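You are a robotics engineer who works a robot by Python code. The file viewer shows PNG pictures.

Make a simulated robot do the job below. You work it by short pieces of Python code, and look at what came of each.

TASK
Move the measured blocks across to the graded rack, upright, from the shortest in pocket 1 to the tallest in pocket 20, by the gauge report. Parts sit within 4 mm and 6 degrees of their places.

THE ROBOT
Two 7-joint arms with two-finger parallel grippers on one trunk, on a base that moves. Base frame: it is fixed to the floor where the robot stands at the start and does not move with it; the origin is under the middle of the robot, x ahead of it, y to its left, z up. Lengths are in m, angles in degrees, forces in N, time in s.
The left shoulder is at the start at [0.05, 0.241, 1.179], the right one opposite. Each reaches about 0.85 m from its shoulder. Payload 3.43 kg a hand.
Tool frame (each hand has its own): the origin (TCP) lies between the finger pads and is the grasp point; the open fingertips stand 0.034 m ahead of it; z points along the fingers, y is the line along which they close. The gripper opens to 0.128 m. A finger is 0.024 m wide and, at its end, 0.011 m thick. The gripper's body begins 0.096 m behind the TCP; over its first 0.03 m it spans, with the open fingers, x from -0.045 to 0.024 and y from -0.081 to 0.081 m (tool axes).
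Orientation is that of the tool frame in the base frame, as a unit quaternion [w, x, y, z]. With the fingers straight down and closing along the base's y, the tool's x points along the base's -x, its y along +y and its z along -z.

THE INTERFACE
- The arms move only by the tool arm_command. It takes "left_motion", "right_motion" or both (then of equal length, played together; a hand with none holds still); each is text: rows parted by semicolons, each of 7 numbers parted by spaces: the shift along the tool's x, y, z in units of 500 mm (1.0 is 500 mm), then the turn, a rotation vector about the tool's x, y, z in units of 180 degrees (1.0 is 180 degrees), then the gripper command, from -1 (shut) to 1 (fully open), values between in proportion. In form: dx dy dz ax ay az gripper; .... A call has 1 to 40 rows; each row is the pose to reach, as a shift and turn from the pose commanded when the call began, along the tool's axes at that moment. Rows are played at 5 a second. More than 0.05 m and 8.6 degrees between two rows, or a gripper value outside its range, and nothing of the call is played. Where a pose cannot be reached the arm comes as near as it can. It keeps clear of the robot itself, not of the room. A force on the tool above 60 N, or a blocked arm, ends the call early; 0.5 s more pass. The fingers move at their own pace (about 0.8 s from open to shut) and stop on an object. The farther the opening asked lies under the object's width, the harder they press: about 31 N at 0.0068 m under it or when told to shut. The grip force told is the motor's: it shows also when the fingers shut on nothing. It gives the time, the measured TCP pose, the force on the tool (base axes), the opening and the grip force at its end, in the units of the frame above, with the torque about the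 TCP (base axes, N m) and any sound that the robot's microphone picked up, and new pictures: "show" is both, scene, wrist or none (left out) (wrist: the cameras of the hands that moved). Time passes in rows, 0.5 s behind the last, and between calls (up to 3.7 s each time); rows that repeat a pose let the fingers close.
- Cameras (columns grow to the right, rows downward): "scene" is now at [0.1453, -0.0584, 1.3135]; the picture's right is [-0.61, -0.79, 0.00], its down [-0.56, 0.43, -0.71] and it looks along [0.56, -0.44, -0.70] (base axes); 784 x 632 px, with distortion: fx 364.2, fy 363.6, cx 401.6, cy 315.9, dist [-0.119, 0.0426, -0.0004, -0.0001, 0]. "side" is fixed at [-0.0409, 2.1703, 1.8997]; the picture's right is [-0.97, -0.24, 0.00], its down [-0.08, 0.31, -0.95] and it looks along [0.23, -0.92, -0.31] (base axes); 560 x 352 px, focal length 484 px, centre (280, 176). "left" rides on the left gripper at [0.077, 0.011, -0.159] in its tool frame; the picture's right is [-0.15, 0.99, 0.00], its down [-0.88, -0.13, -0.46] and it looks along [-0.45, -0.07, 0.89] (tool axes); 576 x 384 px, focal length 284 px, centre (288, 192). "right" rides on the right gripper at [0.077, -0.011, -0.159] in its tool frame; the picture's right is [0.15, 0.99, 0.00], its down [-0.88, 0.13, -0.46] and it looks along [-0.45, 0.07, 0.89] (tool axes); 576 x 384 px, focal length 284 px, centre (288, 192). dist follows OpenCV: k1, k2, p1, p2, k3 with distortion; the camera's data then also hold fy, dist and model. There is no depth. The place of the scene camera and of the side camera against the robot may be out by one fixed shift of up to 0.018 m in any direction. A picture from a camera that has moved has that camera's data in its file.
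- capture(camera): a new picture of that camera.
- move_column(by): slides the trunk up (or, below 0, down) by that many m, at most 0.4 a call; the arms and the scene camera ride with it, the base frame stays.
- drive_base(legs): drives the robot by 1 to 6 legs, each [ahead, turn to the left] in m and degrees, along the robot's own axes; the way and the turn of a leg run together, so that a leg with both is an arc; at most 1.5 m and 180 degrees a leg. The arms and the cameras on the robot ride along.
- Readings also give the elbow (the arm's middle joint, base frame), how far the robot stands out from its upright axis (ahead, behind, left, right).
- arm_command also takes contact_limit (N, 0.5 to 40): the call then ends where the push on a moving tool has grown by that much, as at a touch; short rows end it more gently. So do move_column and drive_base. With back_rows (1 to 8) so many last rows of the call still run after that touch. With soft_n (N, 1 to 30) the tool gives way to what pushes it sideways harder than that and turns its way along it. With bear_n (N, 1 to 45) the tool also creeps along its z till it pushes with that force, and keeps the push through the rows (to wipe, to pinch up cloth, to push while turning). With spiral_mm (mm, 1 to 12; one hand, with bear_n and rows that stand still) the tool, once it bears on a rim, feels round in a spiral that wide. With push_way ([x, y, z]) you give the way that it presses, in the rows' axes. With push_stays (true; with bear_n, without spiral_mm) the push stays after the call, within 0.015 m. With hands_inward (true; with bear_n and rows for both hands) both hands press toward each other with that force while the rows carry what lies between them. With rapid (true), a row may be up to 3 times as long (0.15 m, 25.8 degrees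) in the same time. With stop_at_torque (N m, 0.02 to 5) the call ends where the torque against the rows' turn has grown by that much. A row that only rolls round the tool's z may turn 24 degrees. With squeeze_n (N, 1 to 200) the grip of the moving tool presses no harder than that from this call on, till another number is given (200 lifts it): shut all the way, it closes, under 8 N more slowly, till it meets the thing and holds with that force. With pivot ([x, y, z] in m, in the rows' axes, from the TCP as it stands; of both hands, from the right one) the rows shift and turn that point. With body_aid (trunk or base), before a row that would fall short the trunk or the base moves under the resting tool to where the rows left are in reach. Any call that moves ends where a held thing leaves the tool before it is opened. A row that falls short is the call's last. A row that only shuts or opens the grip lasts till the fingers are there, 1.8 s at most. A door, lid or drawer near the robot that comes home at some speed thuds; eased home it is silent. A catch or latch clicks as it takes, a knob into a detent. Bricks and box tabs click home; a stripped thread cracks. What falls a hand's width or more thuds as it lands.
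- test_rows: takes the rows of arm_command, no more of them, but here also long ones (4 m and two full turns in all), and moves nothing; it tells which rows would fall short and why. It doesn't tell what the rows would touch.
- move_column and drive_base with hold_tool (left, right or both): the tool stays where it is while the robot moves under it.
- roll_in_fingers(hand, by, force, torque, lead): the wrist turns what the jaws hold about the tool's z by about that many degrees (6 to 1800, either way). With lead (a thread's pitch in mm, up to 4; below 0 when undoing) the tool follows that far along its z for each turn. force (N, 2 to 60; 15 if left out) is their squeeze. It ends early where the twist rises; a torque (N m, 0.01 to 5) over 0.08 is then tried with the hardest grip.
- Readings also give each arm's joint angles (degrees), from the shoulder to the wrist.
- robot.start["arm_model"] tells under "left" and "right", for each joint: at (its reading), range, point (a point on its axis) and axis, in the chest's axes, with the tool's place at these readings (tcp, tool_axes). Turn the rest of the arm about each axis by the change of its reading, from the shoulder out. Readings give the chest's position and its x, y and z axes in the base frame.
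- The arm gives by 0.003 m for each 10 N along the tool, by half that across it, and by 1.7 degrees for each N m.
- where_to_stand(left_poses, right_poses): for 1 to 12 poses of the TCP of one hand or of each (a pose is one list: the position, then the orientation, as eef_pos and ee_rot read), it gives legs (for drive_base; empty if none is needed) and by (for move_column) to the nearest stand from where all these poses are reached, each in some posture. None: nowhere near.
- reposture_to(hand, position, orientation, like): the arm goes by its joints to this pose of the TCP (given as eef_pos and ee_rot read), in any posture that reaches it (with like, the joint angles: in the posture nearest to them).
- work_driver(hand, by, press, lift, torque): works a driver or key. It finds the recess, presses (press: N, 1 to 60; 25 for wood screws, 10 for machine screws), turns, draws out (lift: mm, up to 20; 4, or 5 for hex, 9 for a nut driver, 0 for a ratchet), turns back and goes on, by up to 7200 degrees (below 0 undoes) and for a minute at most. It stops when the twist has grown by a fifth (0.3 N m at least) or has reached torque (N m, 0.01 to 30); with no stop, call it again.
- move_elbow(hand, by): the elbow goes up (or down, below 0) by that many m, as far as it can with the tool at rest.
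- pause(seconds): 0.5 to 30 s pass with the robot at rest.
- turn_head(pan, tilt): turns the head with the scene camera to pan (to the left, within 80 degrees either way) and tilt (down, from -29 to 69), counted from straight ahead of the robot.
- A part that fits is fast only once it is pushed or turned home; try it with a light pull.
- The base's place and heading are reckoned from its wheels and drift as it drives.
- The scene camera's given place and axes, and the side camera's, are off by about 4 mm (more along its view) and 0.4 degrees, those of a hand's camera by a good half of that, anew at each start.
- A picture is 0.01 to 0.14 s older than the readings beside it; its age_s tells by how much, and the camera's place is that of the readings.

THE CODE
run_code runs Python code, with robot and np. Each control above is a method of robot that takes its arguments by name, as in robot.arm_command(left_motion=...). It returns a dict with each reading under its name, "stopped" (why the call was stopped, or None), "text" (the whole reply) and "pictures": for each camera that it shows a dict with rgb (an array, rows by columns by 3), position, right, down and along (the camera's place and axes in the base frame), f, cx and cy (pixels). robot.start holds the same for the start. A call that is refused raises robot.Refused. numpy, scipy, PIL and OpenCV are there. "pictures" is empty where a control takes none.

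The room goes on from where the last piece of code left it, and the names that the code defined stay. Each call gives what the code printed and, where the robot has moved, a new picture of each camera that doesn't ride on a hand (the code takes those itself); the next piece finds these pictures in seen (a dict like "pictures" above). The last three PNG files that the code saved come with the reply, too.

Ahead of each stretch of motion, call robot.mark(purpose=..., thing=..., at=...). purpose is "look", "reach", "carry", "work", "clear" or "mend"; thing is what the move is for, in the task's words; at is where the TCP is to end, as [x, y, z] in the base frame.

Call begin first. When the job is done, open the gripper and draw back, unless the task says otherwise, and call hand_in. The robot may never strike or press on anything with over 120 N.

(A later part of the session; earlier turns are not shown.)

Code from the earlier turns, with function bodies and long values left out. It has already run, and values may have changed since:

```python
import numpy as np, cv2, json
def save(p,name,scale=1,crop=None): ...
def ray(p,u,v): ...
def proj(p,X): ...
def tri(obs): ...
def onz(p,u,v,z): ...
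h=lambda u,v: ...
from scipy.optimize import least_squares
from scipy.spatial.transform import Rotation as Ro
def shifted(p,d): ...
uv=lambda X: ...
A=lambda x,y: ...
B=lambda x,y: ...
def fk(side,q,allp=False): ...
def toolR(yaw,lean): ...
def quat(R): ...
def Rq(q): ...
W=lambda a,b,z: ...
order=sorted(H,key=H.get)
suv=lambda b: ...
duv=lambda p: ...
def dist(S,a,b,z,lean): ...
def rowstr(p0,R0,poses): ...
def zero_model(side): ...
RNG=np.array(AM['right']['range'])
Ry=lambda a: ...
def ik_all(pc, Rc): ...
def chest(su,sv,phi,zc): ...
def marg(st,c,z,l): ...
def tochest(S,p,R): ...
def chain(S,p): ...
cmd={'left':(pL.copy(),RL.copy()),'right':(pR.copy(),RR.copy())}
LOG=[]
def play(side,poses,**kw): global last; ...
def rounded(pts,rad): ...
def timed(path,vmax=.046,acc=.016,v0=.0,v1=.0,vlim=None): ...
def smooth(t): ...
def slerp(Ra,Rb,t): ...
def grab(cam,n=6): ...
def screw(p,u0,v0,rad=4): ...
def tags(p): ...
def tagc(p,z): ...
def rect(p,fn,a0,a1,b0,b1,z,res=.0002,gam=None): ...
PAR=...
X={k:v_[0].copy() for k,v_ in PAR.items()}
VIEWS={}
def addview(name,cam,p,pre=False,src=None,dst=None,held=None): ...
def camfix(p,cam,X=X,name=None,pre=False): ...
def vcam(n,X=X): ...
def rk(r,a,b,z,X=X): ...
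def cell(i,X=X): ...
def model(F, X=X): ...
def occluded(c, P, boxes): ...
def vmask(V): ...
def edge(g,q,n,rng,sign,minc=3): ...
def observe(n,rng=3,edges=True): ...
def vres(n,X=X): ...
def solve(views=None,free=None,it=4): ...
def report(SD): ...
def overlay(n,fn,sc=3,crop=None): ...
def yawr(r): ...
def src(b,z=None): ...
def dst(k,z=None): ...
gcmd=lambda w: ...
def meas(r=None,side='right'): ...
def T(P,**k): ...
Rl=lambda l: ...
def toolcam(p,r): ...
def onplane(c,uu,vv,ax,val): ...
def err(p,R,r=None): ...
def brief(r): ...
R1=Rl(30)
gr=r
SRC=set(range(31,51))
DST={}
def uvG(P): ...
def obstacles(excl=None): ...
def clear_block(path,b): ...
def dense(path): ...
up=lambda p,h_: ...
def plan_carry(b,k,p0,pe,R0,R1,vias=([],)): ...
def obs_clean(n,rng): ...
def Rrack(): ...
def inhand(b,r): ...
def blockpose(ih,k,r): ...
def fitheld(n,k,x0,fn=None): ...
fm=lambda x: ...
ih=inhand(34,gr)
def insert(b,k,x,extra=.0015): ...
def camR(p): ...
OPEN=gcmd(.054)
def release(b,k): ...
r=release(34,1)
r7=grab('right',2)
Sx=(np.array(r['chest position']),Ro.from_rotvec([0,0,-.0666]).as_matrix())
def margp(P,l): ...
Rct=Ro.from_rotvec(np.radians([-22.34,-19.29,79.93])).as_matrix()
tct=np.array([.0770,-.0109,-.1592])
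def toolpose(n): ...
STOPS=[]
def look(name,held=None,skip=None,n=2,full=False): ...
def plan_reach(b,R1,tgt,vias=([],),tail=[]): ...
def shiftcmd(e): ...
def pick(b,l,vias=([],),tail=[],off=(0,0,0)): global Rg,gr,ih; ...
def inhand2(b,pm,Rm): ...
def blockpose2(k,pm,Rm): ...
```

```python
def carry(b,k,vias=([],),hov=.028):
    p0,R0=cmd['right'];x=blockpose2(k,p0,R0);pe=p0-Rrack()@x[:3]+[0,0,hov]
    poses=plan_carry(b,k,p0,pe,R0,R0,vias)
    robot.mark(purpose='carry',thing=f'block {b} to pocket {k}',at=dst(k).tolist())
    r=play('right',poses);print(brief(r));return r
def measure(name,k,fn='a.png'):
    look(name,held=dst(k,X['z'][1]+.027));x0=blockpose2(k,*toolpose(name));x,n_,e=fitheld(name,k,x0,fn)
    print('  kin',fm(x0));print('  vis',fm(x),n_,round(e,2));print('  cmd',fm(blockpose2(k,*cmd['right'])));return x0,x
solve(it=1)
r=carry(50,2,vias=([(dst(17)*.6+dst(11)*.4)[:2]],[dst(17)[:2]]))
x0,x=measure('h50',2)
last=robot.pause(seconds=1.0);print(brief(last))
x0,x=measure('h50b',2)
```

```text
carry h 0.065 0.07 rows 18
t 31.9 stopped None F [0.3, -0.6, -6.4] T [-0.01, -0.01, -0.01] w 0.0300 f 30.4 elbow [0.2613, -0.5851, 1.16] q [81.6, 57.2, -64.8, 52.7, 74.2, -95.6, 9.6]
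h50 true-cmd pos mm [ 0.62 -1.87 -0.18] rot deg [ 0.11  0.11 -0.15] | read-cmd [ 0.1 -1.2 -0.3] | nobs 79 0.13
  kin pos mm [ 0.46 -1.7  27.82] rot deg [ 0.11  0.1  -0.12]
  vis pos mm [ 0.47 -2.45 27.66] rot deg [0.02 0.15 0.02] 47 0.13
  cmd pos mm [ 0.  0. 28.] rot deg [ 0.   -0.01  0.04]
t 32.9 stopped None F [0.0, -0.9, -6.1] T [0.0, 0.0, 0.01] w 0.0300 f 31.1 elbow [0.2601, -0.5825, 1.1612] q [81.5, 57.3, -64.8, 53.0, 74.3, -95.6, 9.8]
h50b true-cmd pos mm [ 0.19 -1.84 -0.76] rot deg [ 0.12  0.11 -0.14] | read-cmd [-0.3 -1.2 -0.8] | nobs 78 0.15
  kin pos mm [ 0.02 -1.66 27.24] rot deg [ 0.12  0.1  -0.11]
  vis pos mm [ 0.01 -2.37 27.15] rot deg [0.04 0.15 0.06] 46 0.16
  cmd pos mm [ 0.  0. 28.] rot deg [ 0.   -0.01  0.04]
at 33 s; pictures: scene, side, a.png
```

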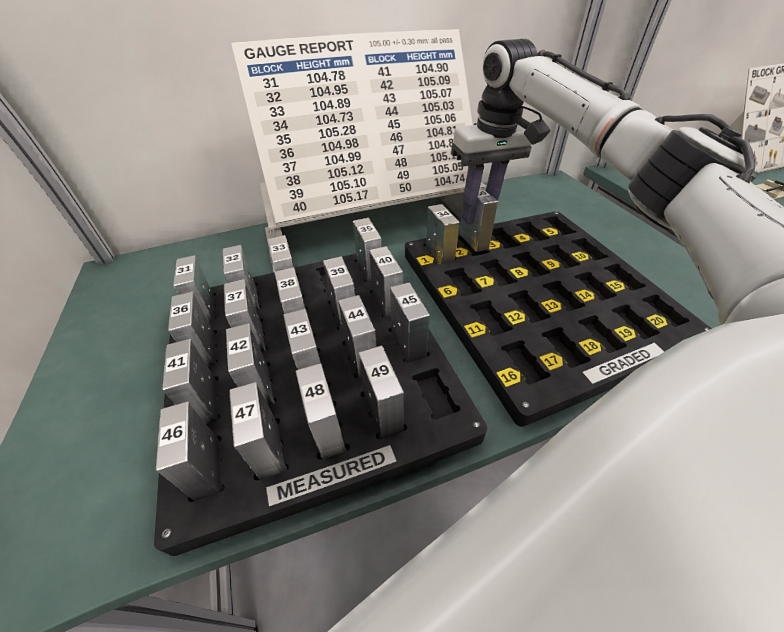

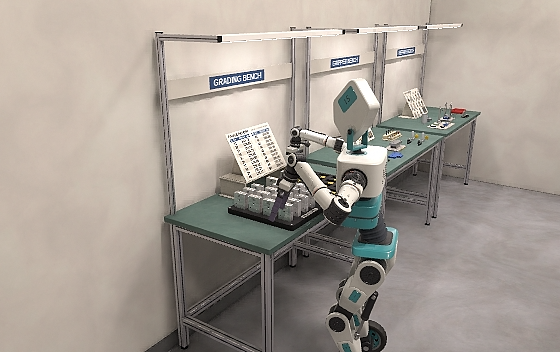

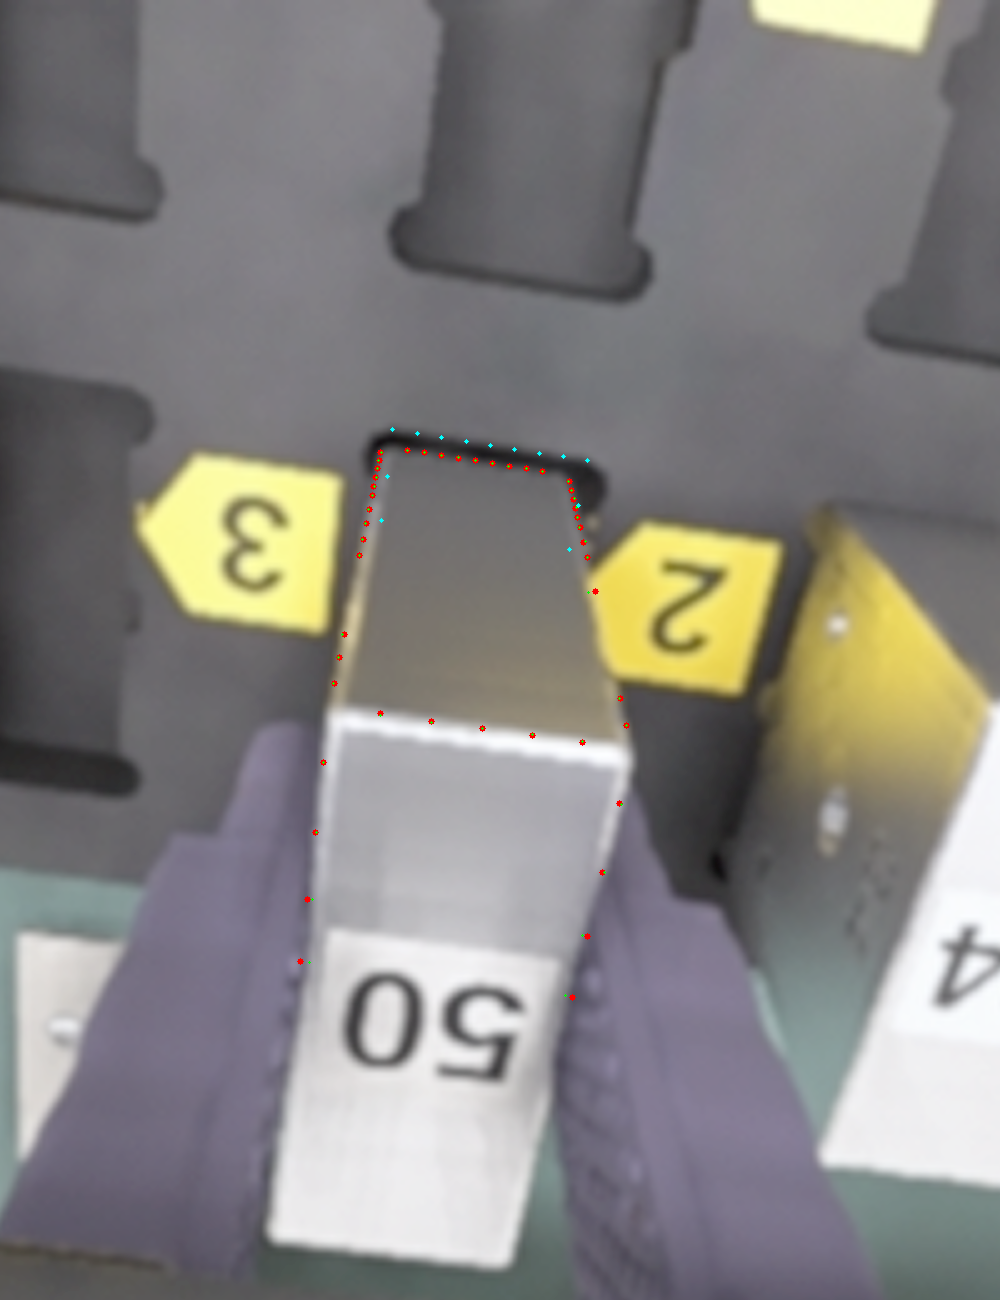

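```python
p0,R0=cmd['right'];d=Rrack()@np.array([0,.0018,0])
robot.mark(purpose='carry',thing='block 50 into pocket 2',at=dst(2).tolist())
r=play('right',[(p0+d-[0,0,.002],R0,-1),(p0+d-[0,0,.0048],R0,-1)],contact_limit=12);print(brief(r))
x0,x=measure('h50c',2)
for rr in LOG[1:]: print(rr['t'],rr['chest position'],rr['chest axes'][0],rr['chest axes'][1],rr['right_joint angles'])
```

```text
t 34.3 stopped None F [-0.7, 0.0, -6.0] T [0.0, -0.02, 0.02] w 0.0300 f 31.3 elbow [0.2588, -0.5856, 1.1617] q [80.9, 57.3, -64.7, 53.5, 74.4, -95.2, 10.4]
h50c true-cmd pos mm [-0.06 -0.76  0.36] rot deg [ 0.16  0.02 -0.15] | read-cmd [ 0.3 -0.5  0.6] | nobs 74 0.12
  kin pos mm [-0.09  1.27 23.56] rot deg [ 0.16  0.01 -0.12]
  vis pos mm [ 0.08  0.54 23.43] rot deg [ 0.1  -0.02 -0.03] 45 0.12
  cmd pos mm [-0.   1.8 23.2] rot deg [ 0.   -0.01  0.04]
12.8 [0.0615, -0.0782, 1.1784] [0.9978, -0.0665, 0.0001] [0.0665, 0.9978, 0.0001] [68.6, 32.5, -45.9, 86.9, 41.8, -100.9, 48.4]
14.9 [0.0615, -0.0781, 1.178] [0.9978, -0.0665, 0.0] [0.0665, 0.9978, 0.0] [60.4, 34.2, -48.8, 88.0, 38.4, -92.5, 51.5]
18.9 [0.0611, -0.0792, 1.1806] [0.9978, -0.0665, -0.0005] [0.0665, 0.9978, 0.0005] [48.7, 62.7, -32.9, 92.4, 55.6, -83.6, 32.3]
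20.9 [0.0611, -0.0793, 1.1806] [0.9978, -0.0666, -0.0005] [0.0666, 0.9978, 0.0005] [44.9, 63.2, -33.2, 92.4, 54.8, -79.7, 33.0]
23.6 [0.0606, -0.0788, 1.1806] [0.9978, -0.0665, 0.0] [0.0665, 0.9978, 0.0] [54.8, 61.8, -31.5, 91.0, 57.0, -90.3, 29.9]
27.7 [0.0608, -0.079, 1.177] [0.9978, -0.0665, -0.0001] [0.0665, 0.9978, -0.0001] [74.2, 67.7, -69.9, 138.2, 84.0, -97.6, 85.4]
31.9 [0.0605, -0.0781, 1.1796] [0.9978, -0.0665, -0.0005] [0.0665, 0.9978, 0.0005] [81.6, 57.2, -64.8, 52.7, 74.2, -95.6, 9.6]
34.3 [0.0606, -0.0781, 1.1796] [0.9978, -0.0665, -0.0005] [0.0665, 0.9978, 0.0005] [80.9, 57.3, -64.7, 53.5, 74.4, -95.2, 10.4]
at 34 s; pictures: scene, side, a.png
```

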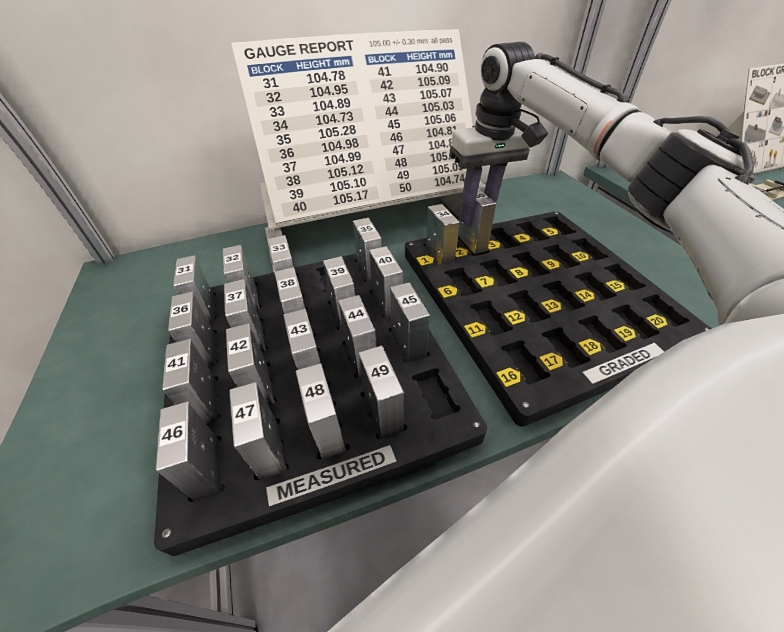

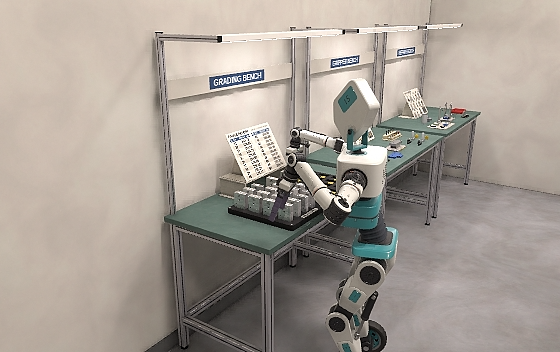

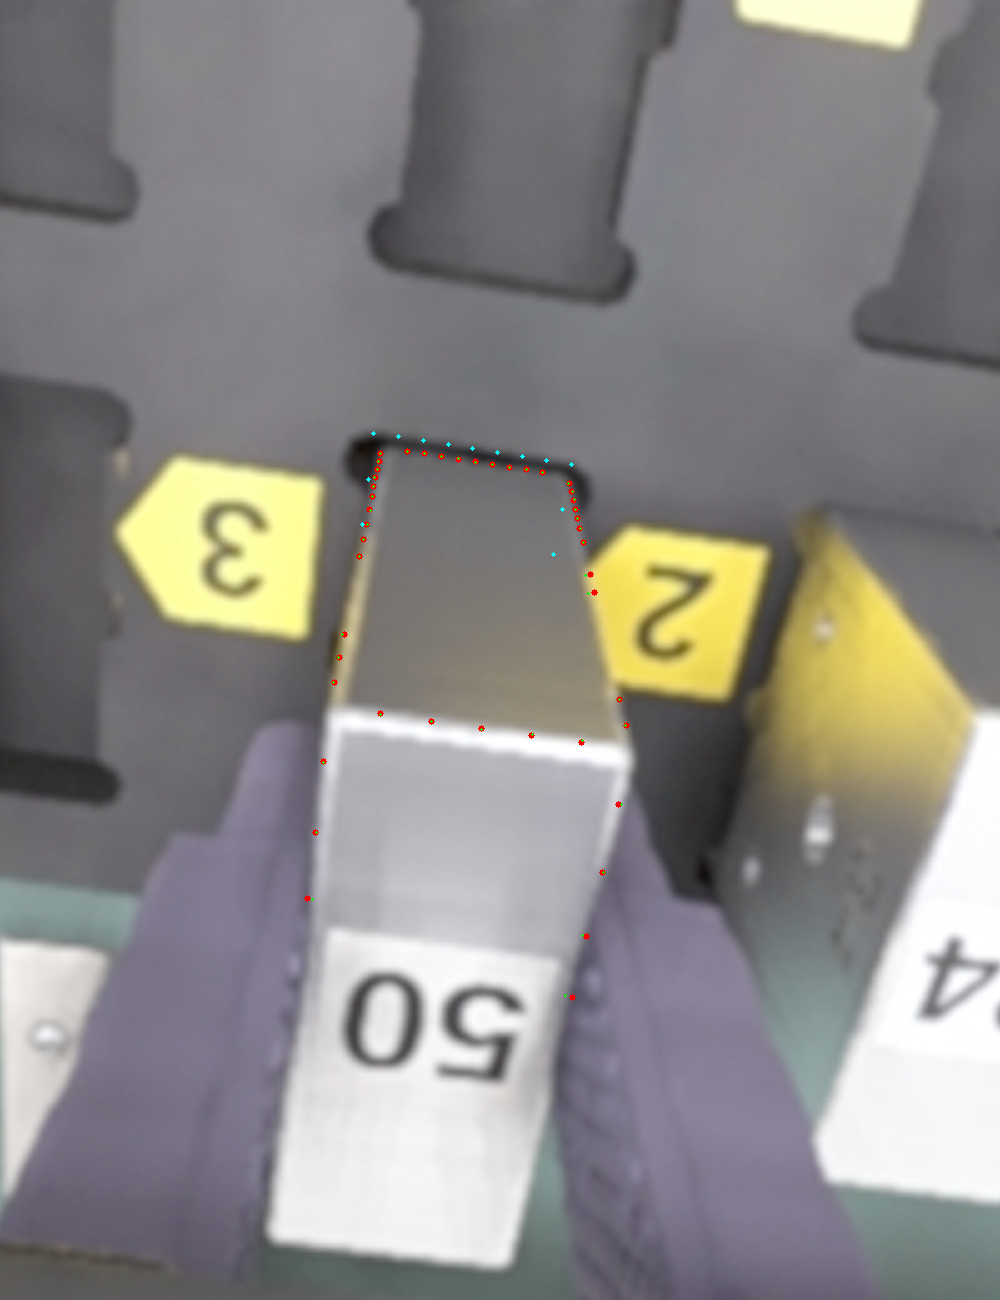

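```python
def insert2(b,k,dxy,z0,extra=.002,dyaw=0):
    p0,R0=cmd['right'];d=Rrack()@np.array([*dxy,0]);tot=z0+extra;R1=Ro.from_rotvec([0,0,dyaw]).as_matrix()@R0
    hs=[h_ for h_ in (.026,.0235,.0205,.0165,.0117,.007,.003) if h_<z0-.0012]+[0,-extra]
    poses=[(p0+d-[0,0,z0-h_],R1,-1) for h_ in hs]
    robot.mark(purpose='carry',thing=f'block {b} into pocket {k}',at=dst(k).tolist())
    r=play('right',poses,contact_limit=12);print(brief(r))
    look(f'i{b}',held=dst(k,X['z'][1]));xk=blockpose2(k,*toolpose(f'i{b}'));print('  in',fm(xk))
    return r,xk
r,xk=insert2(50,2,(0,-.0005),.0235)
if r['stopped'] is None and xk[2]<.002:
    r=release(50,2);print(brief(r));look('c50',full=True);save(VIEWS['c50']['p'],'r.png',2)
```

```text
t 36.0 stopped None F [-1.1, -0.2, -0.2] T [-0.03, 0.12, -0.02] w 0.0300 f 31.2 elbow [0.2565, -0.5845, 1.1487] q [77.8, 57.7, -64.4, 54.1, 74.7, -92.4, 10.6]
i50 true-cmd pos mm [-0.74 -0.58  2.52] rot deg [ 0.11  0.06 -0.14] | read-cmd [-0.6 -0.8  3.1] | nobs 67 0.16
  in pos mm [-0.83  0.88  0.22] rot deg [ 0.11  0.04 -0.1 ]
t 39.1 stopped None F [0.4, 0.2, 0.7] T [0.05, -0.02, -0.02] w 0.0538 f 0.1 elbow [0.2666, -0.5834, 1.1781] q [85.9, 55.9, -62.9, 51.3, 72.0, -100.9, 8.9]
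c50 true-cmd pos mm [-0.44 -1.32 -1.7 ] rot deg [ 0.09  0.13 -0.12] | read-cmd [-0.2 -1.1 -1.8] | nobs 85 0.11
at 39 s; pictures: scene, side, r.png
```

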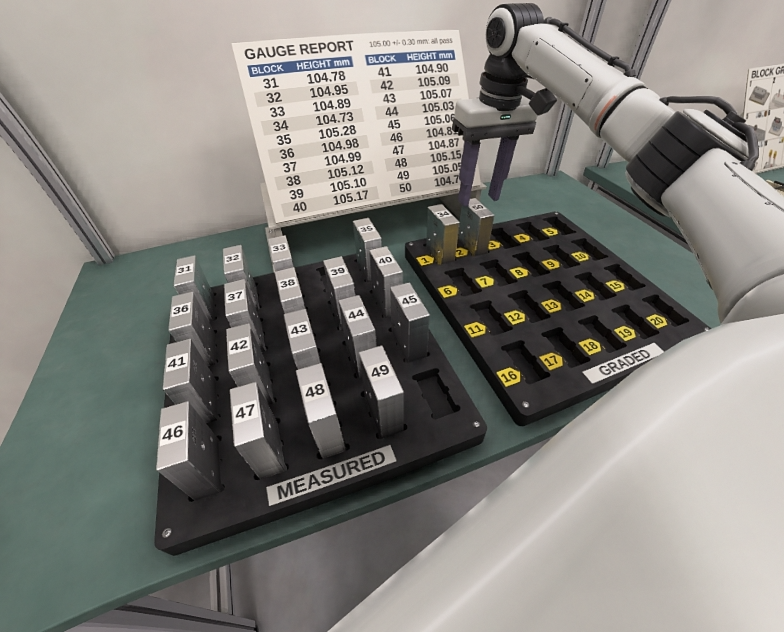

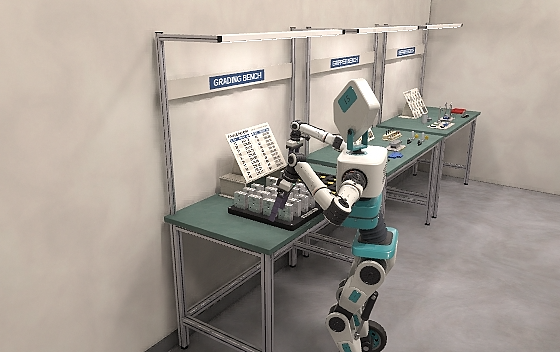

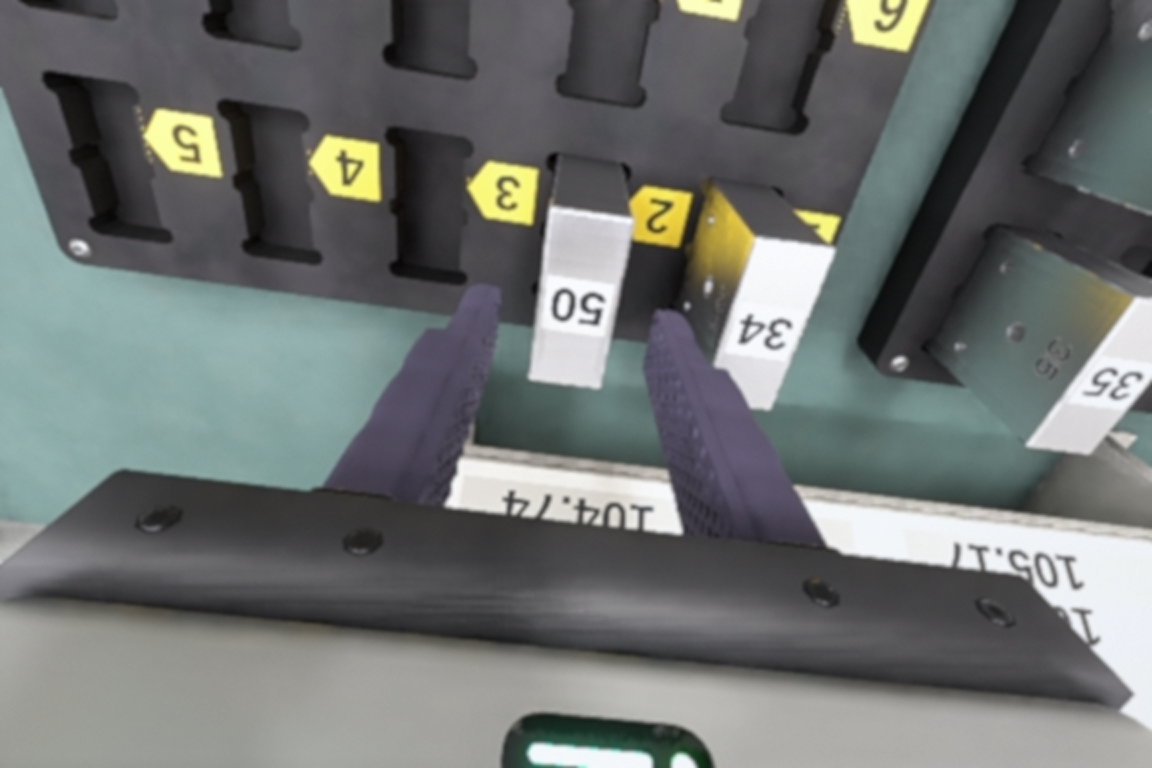

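```python
def tailfor(b,k,l,h1=.13,h2=.1):
    R=Rl(l);return [(up(src(b),h1),R,-1),(up(dst(k),h2),R,-1),(dst(k),R,-1),(up(dst(k),.072),R,0)]
if pick(31,35,tail=tailfor(31,3,35)):
    r=carry(31,3)
    x0,x=measure('h31',3)
save(VIEWS['g31']['p'],'r.png',1)
```

```text
t 44.2 stopped None F [-0.6, 0.3, 0.7] T [0.02, 0.03, 0.05] w 0.0302 f 30.6 elbow [0.3995, -0.333, 1.1334] q [80.7, 1.7, -77.7, 53.0, 43.1, -80.1, 68.5]
g31 true-cmd pos mm [-0.89 -0.43  0.68] rot deg [ 0.05  0.09 -0.35] | read-cmd [-0.8 -1.2  0. ] | nobs 38 0.33
carry h 0.14 0.14 rows 24
t 50.2 stopped None F [-0.7, 0.6, -6.5] T [0.03, 0.02, -0.02] w 0.0302 f 31.0 elbow [0.1185, -0.6324, 1.1674] q [64.2, 84.8, -62.2, 82.6, 78.1, -58.0, 16.7]
h31 true-cmd pos mm [-0.7   0.69 -0.84] rot deg [ 0.08  0.09 -0.29] | read-cmd [-1.   0.1 -1. ] | nobs 39 0.12
  kin pos mm [-0.84  0.8  27.16] rot deg [ 0.08  0.   -0.31]
  vis pos mm [ 0.07  0.31 26.71] rot deg [ 0.05 -0.4  -0.19] 45 0.24
  cmd pos mm [-0. -0. 28.] rot deg [-0.   -0.09 -0.02]
at 50 s; pictures: scene, side, a.png, r.png
```

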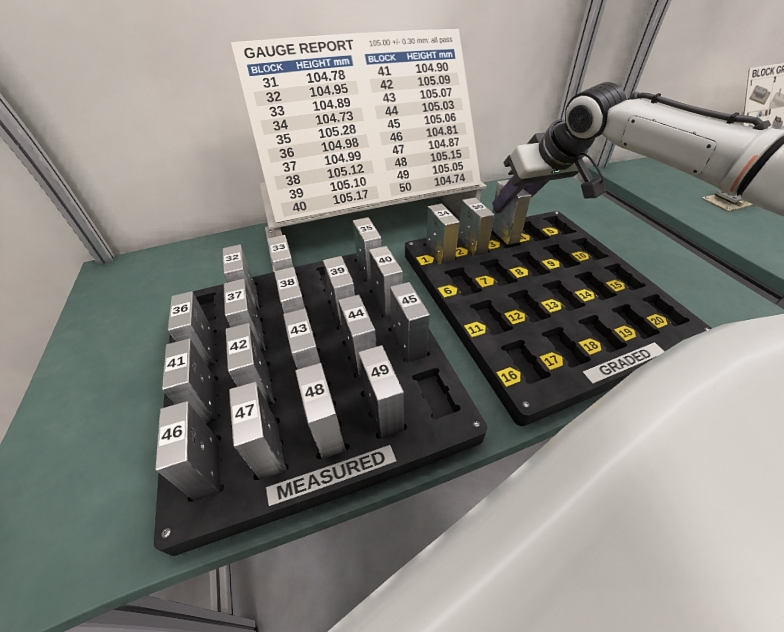

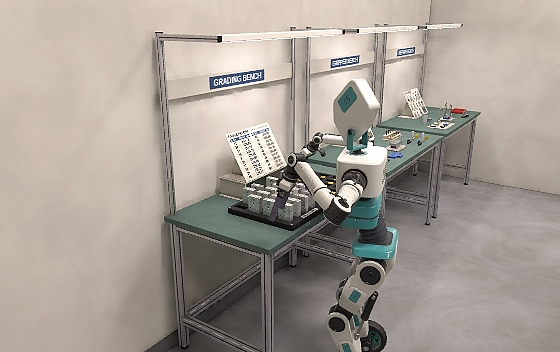

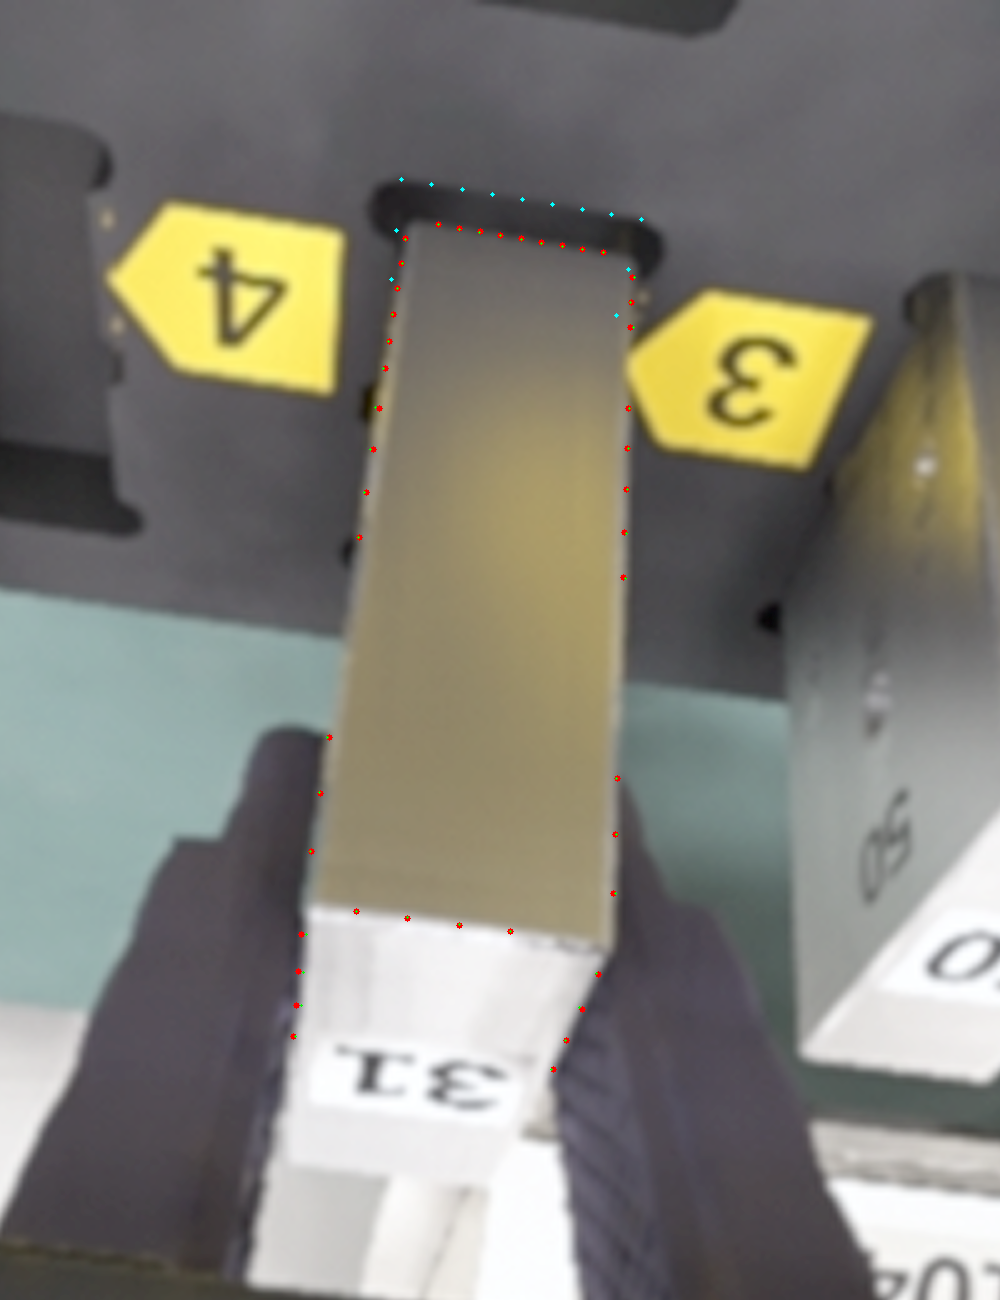

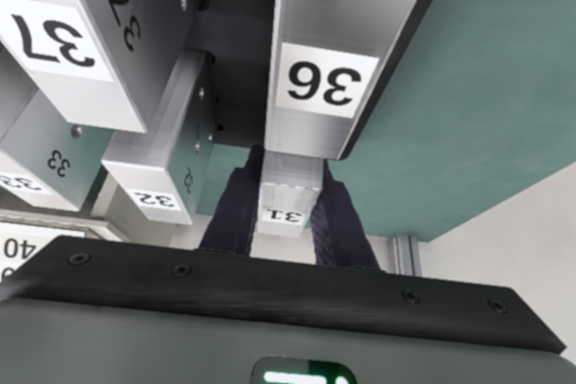

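```python
def fittop(n,k,rng=4,withz=False):
    V=VIEWS[n];c=vcam(n);g=V['p']['rgb'].astype(float).mean(2);mask=vmask(V);a,b_=X['blk']/2
    E=[((s*a,t*b_,0),(0,1,0),(s,0,0)) for s in(-1,1) for t in np.linspace(-.7,.7,5)]+[((s*a,t*b_,0),(1,0,0),(0,t,0)) for t in(-1,1) for s in(-.85,-.7,-.55,.55,.7,.85)]
    Pm,Tg,Ou=[np.array([e[i] for e in E],float) for i in range(3)];o=dst(k,X['z'][1])
    pj=lambda x,P:proj(c,o+(np.r_[x[:2],x[3]]+Ro.from_rotvec([0,0,x[2]]).apply(P))@Rrack().T);x=np.zeros(4);sg=np.array([.003,.003,.03,.003 if withz else 1e-5])
    for rg in (rng,2):
        q=pj(x,Pm);t=pj(x,Pm+Tg*.001)-q;oo=pj(x,Pm+Ou*.001)-q;I=[];Q=[];N=[]
        for i in range(len(E)):
            if not(4<q[i,0]<g.shape[1]-4 and 4<q[i,1]<g.shape[0]-4) or mask[int(q[i,1]),int(q[i,0])]: continue
            nn=np.array([-t[i,1],t[i,0]]);nn/=np.linalg.norm(nn);nn*=np.sign(nn@oo[i]);z=edge(g,q[i],nn,rg,-1,6)
            if z is not None: I.append(i);Q.append(z);N.append(nn)
        if len(I)<6: return None
        Q=np.array(Q);N=np.array(N)
        def f(y):
            e=((pj(y*sg,Pm[I])-Q)*N).sum(1)/.5;return np.r_[np.sign(e)*np.sqrt(2.25*np.log1p(e*e/2.25)),y]
        x=least_squares(f,x/sg).x*sg
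    return np.r_[x[:2]*1000,np.degrees(x[2]),x[3]*1000].round(2),len(I)
print('34',fittop('r7',1),fittop('c50',1),'50',fittop('c50',2))
ihs=ih
ih=inhand2(34,*toolpose('r4'));print('34 kin hover',fm(blockpose2(1,*toolpose('r5'))),'in',fm(blockpose2(1,*toolpose('r6'))));ih=ihs
print({b:(X[f'b{b}']*1000).round(2).tolist() for b in range(31,51)})
```

```text
34 (array([-1.  , -1.48,  0.39, -0.  ]), 22) (array([-0.5 , -1.66, -0.24, -0.  ]), 15) 50 (array([-0.13,  0.22,  0.27, -0.  ]), 22)
34 kin hover pos mm [-0.07  1.59 27.22] rot deg [-0.16  0.15  0.03] in pos mm [-1.43 -1.1   0.68] rot deg [-0.13  0.07  0.05]
{31: [-0.38, -0.19, -1.3], 32: [-0.15, -0.22, -0.87], 33: [-0.3, -0.16, 2.0], 34: [-0.15, 0.14, 3.45], 35: [0.3, 0.28, 0.76], 36: [-0.18, -0.05, 0.41], 37: [-0.28, 0.13, 3.06], 38: [-0.06, 0.07, 1.39], 39: [-0.11, 0.1, 0.4], 40: [-0.06, 0.23, 2.8], 41: [0.02, -0.06, 0.08], 42: [0.1, -0.14, 0.21], 43: [0.1, -0.03, -0.04], 44: [0.17, -0.04, 0.27], 45: [-0.09, 0.14, -0.57], 46: [0.03, -0.09, 1.25], 47: [0.07, -0.06, 1.33], 48: [0.38, 0.01, 1.62], 49: [0.57, 0.06, -0.43], 50: [0.01, 0.27, 0.31]}
at 50 s; pictures: none, as the robot has not moved
```

```python
BIAS=np.array([-.0005,-.00025]);VK=np.array([.0006,-.00055]);RES=[]
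def place(b,k,x0,x):
    e=STOPS[-1][3];now=x0[:2]+np.array([.5,.7])*(x[:2]-x0[:2])+np.array([.5,.3])*VK
    pred=now-.65*(e[:2]-BIAS);print('  now',(now*1000).round(2),'pred',(pred*1000).round(2))
    r,xk=insert2(b,k,-pred,x0[2]+.5*(0-e[2]),dyaw=-(x[5]+x0[5])/2*.8)
    if r['stopped'] is None and xk[2]<.002:
        r=release(b,k);print(brief(r));look(f'c{b}',full=False);ft=fittop(f'c{b}',k);print('  placed',b,k,ft)
        RES.append((b,k,e,STOPS[-2][3],xk,ft));return True
    return False
print(place(31,3,x0,x));save(VIEWS['c31']['p'],'r.png',1)
```

```text
now [-0.08  0.29] pred [ 0.05 -0.32]
t 52.3 stopped None F [-0.8, 0.7, -2.6] T [0.05, -0.05, -0.05] w 0.0302 f 30.9 elbow [0.1172, -0.6339, 1.1644] q [61.0, 84.8, -63.8, 81.8, 78.8, -53.0, 16.3]
i31 true-cmd pos mm [-1.28 -1.49  1.58] rot deg [ 0.21 -0.02 -0.01] | read-cmd [-1.6 -1.4  1.3] | nobs 48 0.14
  in pos mm [-1.29 -0.85  0.01] rot deg [ 0.21 -0.12  0.17]
t 55.0 stopped None F [0.8, -0.7, -0.4] T [-0.02, -0.02, 0.0] w 0.0540 f 0.0 elbow [0.1224, -0.6317, 1.1722] q [67.4, 84.1, -57.6, 81.8, 78.1, -65.4, 14.4]
c31 true-cmd pos mm [-0.61  0.99  0.45] rot deg [ 0.21  0.05 -0.04] | read-cmd [ 0.3  1.6 -0.9] | nobs 20 0.09
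  placed 31 3 (array([-1.51, -0.89,  0.64,  0.  ]), 21)
True
at 55 s; pictures: scene, side, r.png
```

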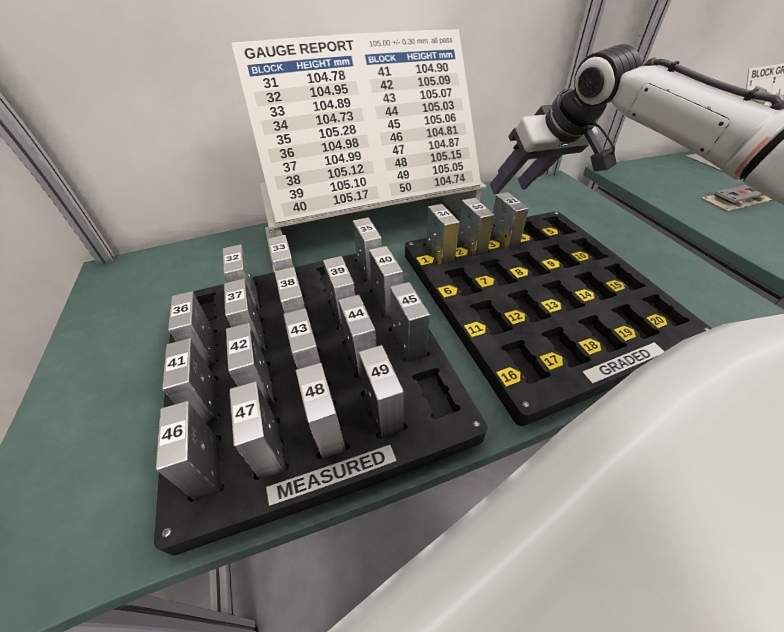

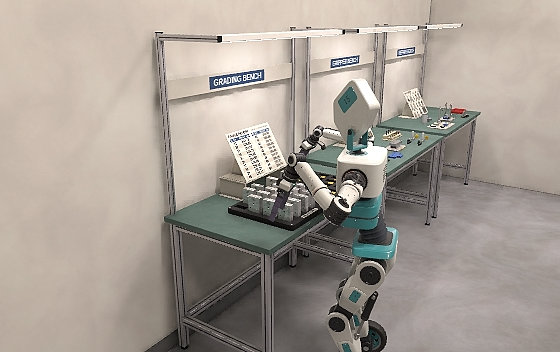

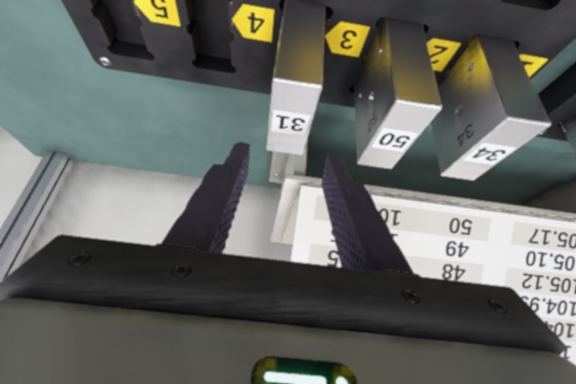

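```python
def jac(q):
    p,R=fk('right',q);J=np.zeros((6,7));M=Rrack().T@Sx[1]
    for j in range(7):
        q2=np.array(q,float);q2[j]+=.01;p2,R2=fk('right',q2)
        J[:3,j]=M@(p2-p)/.01*1000;J[3:,j]=M@np.degrees(Ro.from_matrix(R2@R.T).as_rotvec())/.01
    return J # mm/deg, deg/deg
names=[s[0] for s in STOPS];print(names,len(LOG))
QL={'r7':LOG[5],'g50':LOG[6],'h50':LOG[7],'h50b':LOG[7],'h50c':LOG[8],'i50':LOG[9],'c50':LOG[10],'g31':LOG[11],'h31':LOG[12],'i31':LOG[13],'c31':LOG[14]}
prev=np.array(LOG[4]['right_joint angles'])
for n,pc,Rc,e in STOPS:
    q=np.array(QL[n]['right_joint angles']);J=jac(q);Jw=J.copy();Jw[3:]*=5
    print(n,'err',np.r_[e[:3]*1000,np.degrees(e[3:])].round(2),'dq',(q-prev).round(1),'minnorm down 28',(np.linalg.pinv(Jw)@[0,0,-28,0,0,0]).round(1));prev=q
print(jac(QL['h31']['right_joint angles']).round(2));print(jac(QL['h50']['right_joint angles']).round(2))
for n in QL:
    rr=QL[n];p,R=fk('right',rr['right_joint angles']);Rb=np.array(rr['chest axes']);Rb=Rb if Rb[0,1]>0 else Rb
    pt,Rt=toolpose(n);print(n,'fk-true',(Rrack().T@(Sx[1]@p+[.0609,-.0785,1.179]-pt)*1000).round(1),rr['chest position'],rr['robot x, y, heading'],rr['trunk travel left (down, up)'])
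```

```text
['r7', 'g50', 'h50', 'h50b', 'h50c', 'i50', 'c50', 'g31', 'h31', 'i31', 'c31'] 15
r7 err [-0.88 -0.64  0.36 -0.05  0.16 -0.19] dq [  9.9  -1.4   1.7  -1.4   2.2 -10.6  -3.1] minnorm down 28 [-4.3  0.8 -0.2  0.9 -0.4  4.   1.1]
g50 err [ 0.69  0.2  -0.39 -0.01  0.01 -0.09] dq [ 19.4   5.9 -38.4  47.2  27.   -7.3  55.5] minnorm down 28 [-3.7  0.5 -2.8  0.3 -5.5  3.4 -0.3]
h50 err [ 0.62 -1.87 -0.18  0.11  0.11 -0.15] dq [  7.4 -10.5   5.1 -85.5  -9.8   2.  -75.8] minnorm down 28 [-3.5  0.6 -0.2  0.9  0.8  3.4  0.5]
h50b err [ 0.19 -1.84 -0.76  0.12  0.11 -0.14] dq [0. 0. 0. 0. 0. 0. 0.] minnorm down 28 [-3.5  0.6 -0.2  0.9  0.8  3.4  0.5]
h50c err [-0.06 -0.76  0.36  0.16  0.02 -0.15] dq [-0.7  0.1  0.1  0.8  0.2  0.4  0.8] minnorm down 28 [-3.5  0.5 -0.2  0.8  0.7  3.4  0.4]
i50 err [-0.74 -0.58  2.52  0.11  0.06 -0.14] dq [-3.1  0.4  0.3  0.6  0.3  2.8  0.2] minnorm down 28 [-3.3  0.2 -0.3  0.2  0.6  3.4  0.2]
c50 err [-0.44 -1.32 -1.7   0.09  0.13 -0.12] dq [ 8.1 -1.8  1.5 -2.8 -2.7 -8.5 -1.7] minnorm down 28 [-3.8  1.2  0.   1.9  1.1  3.2  0.9]
g31 err [-0.89 -0.43  0.68  0.05  0.09 -0.35] dq [ -5.2 -54.2 -14.8   1.7 -28.9  20.8  59.6] minnorm down 28 [-2.5 -0.2 -1.2 -0.7 -1.4  2.5  1.1]
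h31 err [-0.7   0.69 -0.84  0.08  0.09 -0.29] dq [-16.5  83.1  15.5  29.6  35.   22.1 -51.8] minnorm down 28 [-2.8  0.  -2.1 -0.1 -0.1  4.8  0.9]
i31 err [-1.28 -1.49  1.58  0.21 -0.02 -0.01] dq [-3.2  0.  -1.6 -0.8  0.7  5.  -0.4] minnorm down 28 [-2.6 -0.4 -2.  -0.6 -0.2  4.6  0.8]
c31 err [-0.61  0.99  0.45  0.21  0.05 -0.04] dq [  6.4  -0.7   6.2   0.   -0.7 -12.4  -1.9] minnorm down 28 [-3.1  0.8 -2.1  0.7  0.5  5.1  1. ]
[[  3.28  -3.17   3.03  -0.75  -0.81   3.24   0.  ]
 [  0.98 -10.27   0.86   7.45   3.35   1.16   0.  ]
 [  8.26   2.89   7.68   0.36  -0.57   2.26   0.  ]
 [  0.29  -0.42   0.36  -0.02   0.97   0.23   0.57]
 [ -0.96  -0.12  -0.93  -0.05   0.24  -0.96  -0.  ]
 [ -0.    -0.9   -0.04   1.     0.03   0.16  -0.82]]
[[  3.32  -2.58   2.04   0.39  -0.67   4.04  -0.  ]
 [  0.99 -10.24   1.83   4.81   4.04   0.68   0.  ]
 [  8.66   0.8    4.36   1.5   -0.07   0.42   0.  ]
 [  0.29  -0.14   0.75  -0.15   0.97   0.16   0.1 ]
 [ -0.96  -0.04  -0.65  -0.28   0.16  -0.99   0.  ]
 [ -0.    -0.99  -0.08   0.95   0.2    0.02  -0.99]]
r7 fk-true [ 0.7 -0.5 -1.7] [0.0606, -0.0788, 1.1806] [0.0578, -0.0795, -3.7] [-0.351, 0.05]
g50 fk-true [ 1.1 -0.2  2.5] [0.0608, -0.079, 1.177] [0.0578, -0.0795, -3.7] [-0.351, 0.05]
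h50 fk-true [-0.  -0.3 -0.8] [0.0605, -0.0781, 1.1796] [0.0578, -0.0795, -3.7] [-0.351, 0.05]
h50b fk-true [ 0.4 -0.3 -0.3] [0.0605, -0.0781, 1.1796] [0.0578, -0.0795, -3.7] [-0.351, 0.05]
h50c fk-true [ 0.   0.2 -0.8] [0.0606, -0.0781, 1.1796] [0.0578, -0.0795, -3.7] [-0.351, 0.05]
i50 fk-true [ 0.5 -0.2 -0.5] [0.0602, -0.0777, 1.1797] [0.0578, -0.0795, -3.7] [-0.351, 0.05]
c50 fk-true [-0.  -0.7 -0.8] [0.0601, -0.0776, 1.1796] [0.0578, -0.0795, -3.7] [-0.351, 0.05]
g31 fk-true [ 0.9  0.4 -0.3] [0.0606, -0.0783, 1.1787] [0.0578, -0.0795, -3.7] [-0.351, 0.05]
h31 fk-true [0.3 0.5 0.5] [0.0618, -0.0793, 1.1793] [0.0578, -0.0795, -3.7] [-0.351, 0.05]
i31 fk-true [ 0.8 -0.5 -0.4] [0.0602, -0.0789, 1.1803] [0.0578, -0.0795, -3.7] [-0.351, 0.05]
c31 fk-true [ 0.8 -0.7 -0.8] [0.0601, -0.0789, 1.1802] [0.0578, -0.0795, -3.7] [-0.351, 0.05]
at 55 s; pictures: none, as the robot has not moved
```

```python
def plan_carry(b,k,p0,pe,R0,R1,vias=([],)):
    c=[]
    for via in vias:
      for h1 in (.065,.09,.11,.13,.14):
        for h2 in (.08,.095,.11,.13,.14):
            a=up(p0,h1);e=np.array([*pe[:2],p0[2]+h2]);n=len(via)
            vv=[np.array([*q[:2],a[2]+(e[2]-a[2])*(i+1)/(n+1)]) if len(q)==2 else np.array(q) for i,q in enumerate(via)]
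            path=rounded([p0,a,*vv,e,pe],[min(.055,h1-.035)]+[.1]*n+[min(.055,h2-.05)])
            if clear_block(dense(path),b): c.append((np.linalg.norm(np.diff(path,axis=0),axis=1).sum(),h1,h2,path))
    c.sort(key=lambda x:x[0]);t=''
    for L,h1,h2,path in c[:14]:
        def vl(p):
            if np.linalg.norm((p-p0)[:2])<.003 and p[2]<p0[2]+.022: return .012
            if np.linalg.norm((p-pe)[:2])<.003 and p[2]<pe[2]+.04: return .004+.55*max(0,p[2]-pe[2]-.004)
            return .044
        P,sk,L=timed(path,acc=.012,vlim=vl)
        poses=[(p,slerp(R0,R1,smooth(s/L)),-1) for p,s in zip(P,sk)]
        t=T(poses+[(up(pe,-.025),R1,-1)])
        if 'every' in t: print('carry h',h1,h2,'rows',len(poses));return poses
    print('NO PATH',len(c),t);return None
BIAS=np.array([-.0006,-.0004]);VK=np.array([.0004,-.0005])
def carry(b,k,vias=([],),hov=.0245):
    p0,R0=cmd['right'];x=blockpose2(k,p0,R0);pe=p0-Rrack()@(x[:3]+[*(BIAS+VK),0])+[0,0,hov]
    poses=plan_carry(b,k,p0,pe,R0,R0,vias)
    robot.mark(purpose='carry',thing=f'block {b} to pocket {k}',at=dst(k).tolist())
    r=play('right',poses);print(brief(r));return r
def measure(name,k,fn='a.png'):
    look(name,held=dst(k,X['z'][1]+.024));x0=blockpose2(k,*toolpose(name));x,n_,e=fitheld(name,k,x0,fn)
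    print('  kin',fm(x0));print('  vis',fm(x),n_,round(e,2));return x0,x
def offset(x0,x): return x0[:2]+np.array([.5,.7])*(x[:2]-x0[:2])+np.array([.5,.3])*VK
def insert2(b,k,dxy,z0,extra=.002,dyaw=0):
    p0,R0=cmd['right'];d=Rrack()@np.array([*dxy,0]);R1=Ro.from_rotvec([0,0,dyaw]).as_matrix()@R0
    hs=[h_ for h_ in (.0228,.0203,.0165,.0117,.007,.003) if h_<z0-.0005]+[0,-extra]
    poses=[(p0+d-[0,0,z0-h_],R1,-1) for h_ in hs]
    robot.mark(purpose='carry',thing=f'block {b} into pocket {k}',at=dst(k).tolist())
    r=play('right',poses,contact_limit=12);print(brief(r))
    look(f'i{b}',held=dst(k,X['z'][1]));xk=blockpose2(k,*toolpose(f'i{b}'));print('  in',fm(xk))
    return r,xk
def place(b,k,x0,x):
    e=STOPS[-1][3];now=offset(x0,x);print('  now',(now*1000).round(2))
    if abs(now).max()>.0012:
        p0,R0=cmd['right'];dz=max(0,x0[2]-.023)
        robot.mark(purpose='carry',thing=f'block {b} into pocket {k}',at=dst(k).tolist())
        play('right',[(p0-Rrack()@[*(.75*now),dz],R0,-1)],contact_limit=12)
        x0,x=measure(f'hh{b}',k);e=STOPS[-1][3];now=offset(x0,x);print('  now',(now*1000).round(2))
        if abs(now).max()>.0014: return False
    r,xk=insert2(b,k,-.7*now,x0[2]+.5*(0-e[2]),dyaw=0)
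    if r['stopped'] is None and xk[2]<.002:
        r=release(b,k);print(brief(r));look(f'c{b}',full=False);ft=fittop(f'c{b}',k);print('  placed',b,k,ft)
        RES.append((b,k,e,STOPS[-2][3],xk,ft));return True
    return False
solve(it=1)
if pick(46,25,tail=tailfor(46,4,25)):
    r=carry(46,4)
    x0,x=measure('h46',4)
save(VIEWS['g46']['p'],'r.png',1)
```

```text
t 60.7 stopped None F [0.4, 0.0, -0.2] T [0.01, 0.04, 0.07] w 0.0300 f 31.1 elbow [0.4017, -0.3359, 1.2216] q [97.9, 2.2, -99.4, 104.8, 73.6, -91.6, 120.1]
g46 true-cmd pos mm [ 0.62  0.09 -0.36] rot deg [-0.06  0.02 -0.29] | read-cmd [ 0.   0.3 -0.9] | nobs 23 0.22
carry h 0.13 0.14 rows 28
t 67.4 stopped None F [0.1, -0.6, -5.4] T [0.01, -0.02, 0.04] w 0.0300 f 31.2 elbow [0.1545, -0.6275, 1.1839] q [90.9, 78.0, -88.3, 57.0, 90.7, -67.4, -4.5]
h46 true-cmd pos mm [-1.46 -0.61 -1.  ] rot deg [ 0.14  0.09 -0.19] | read-cmd [-0.6 -1.8 -1. ] | nobs 35 0.12
  kin pos mm [-1.4  0.5 23.5] rot deg [ 0.14  0.07 -0.2 ]
  vis pos mm [-0.71 -0.06 22.99] rot deg [ 0.15 -0.23 -0.11] 45 0.21
at 67 s; pictures: scene, side, a.png, r.png
```

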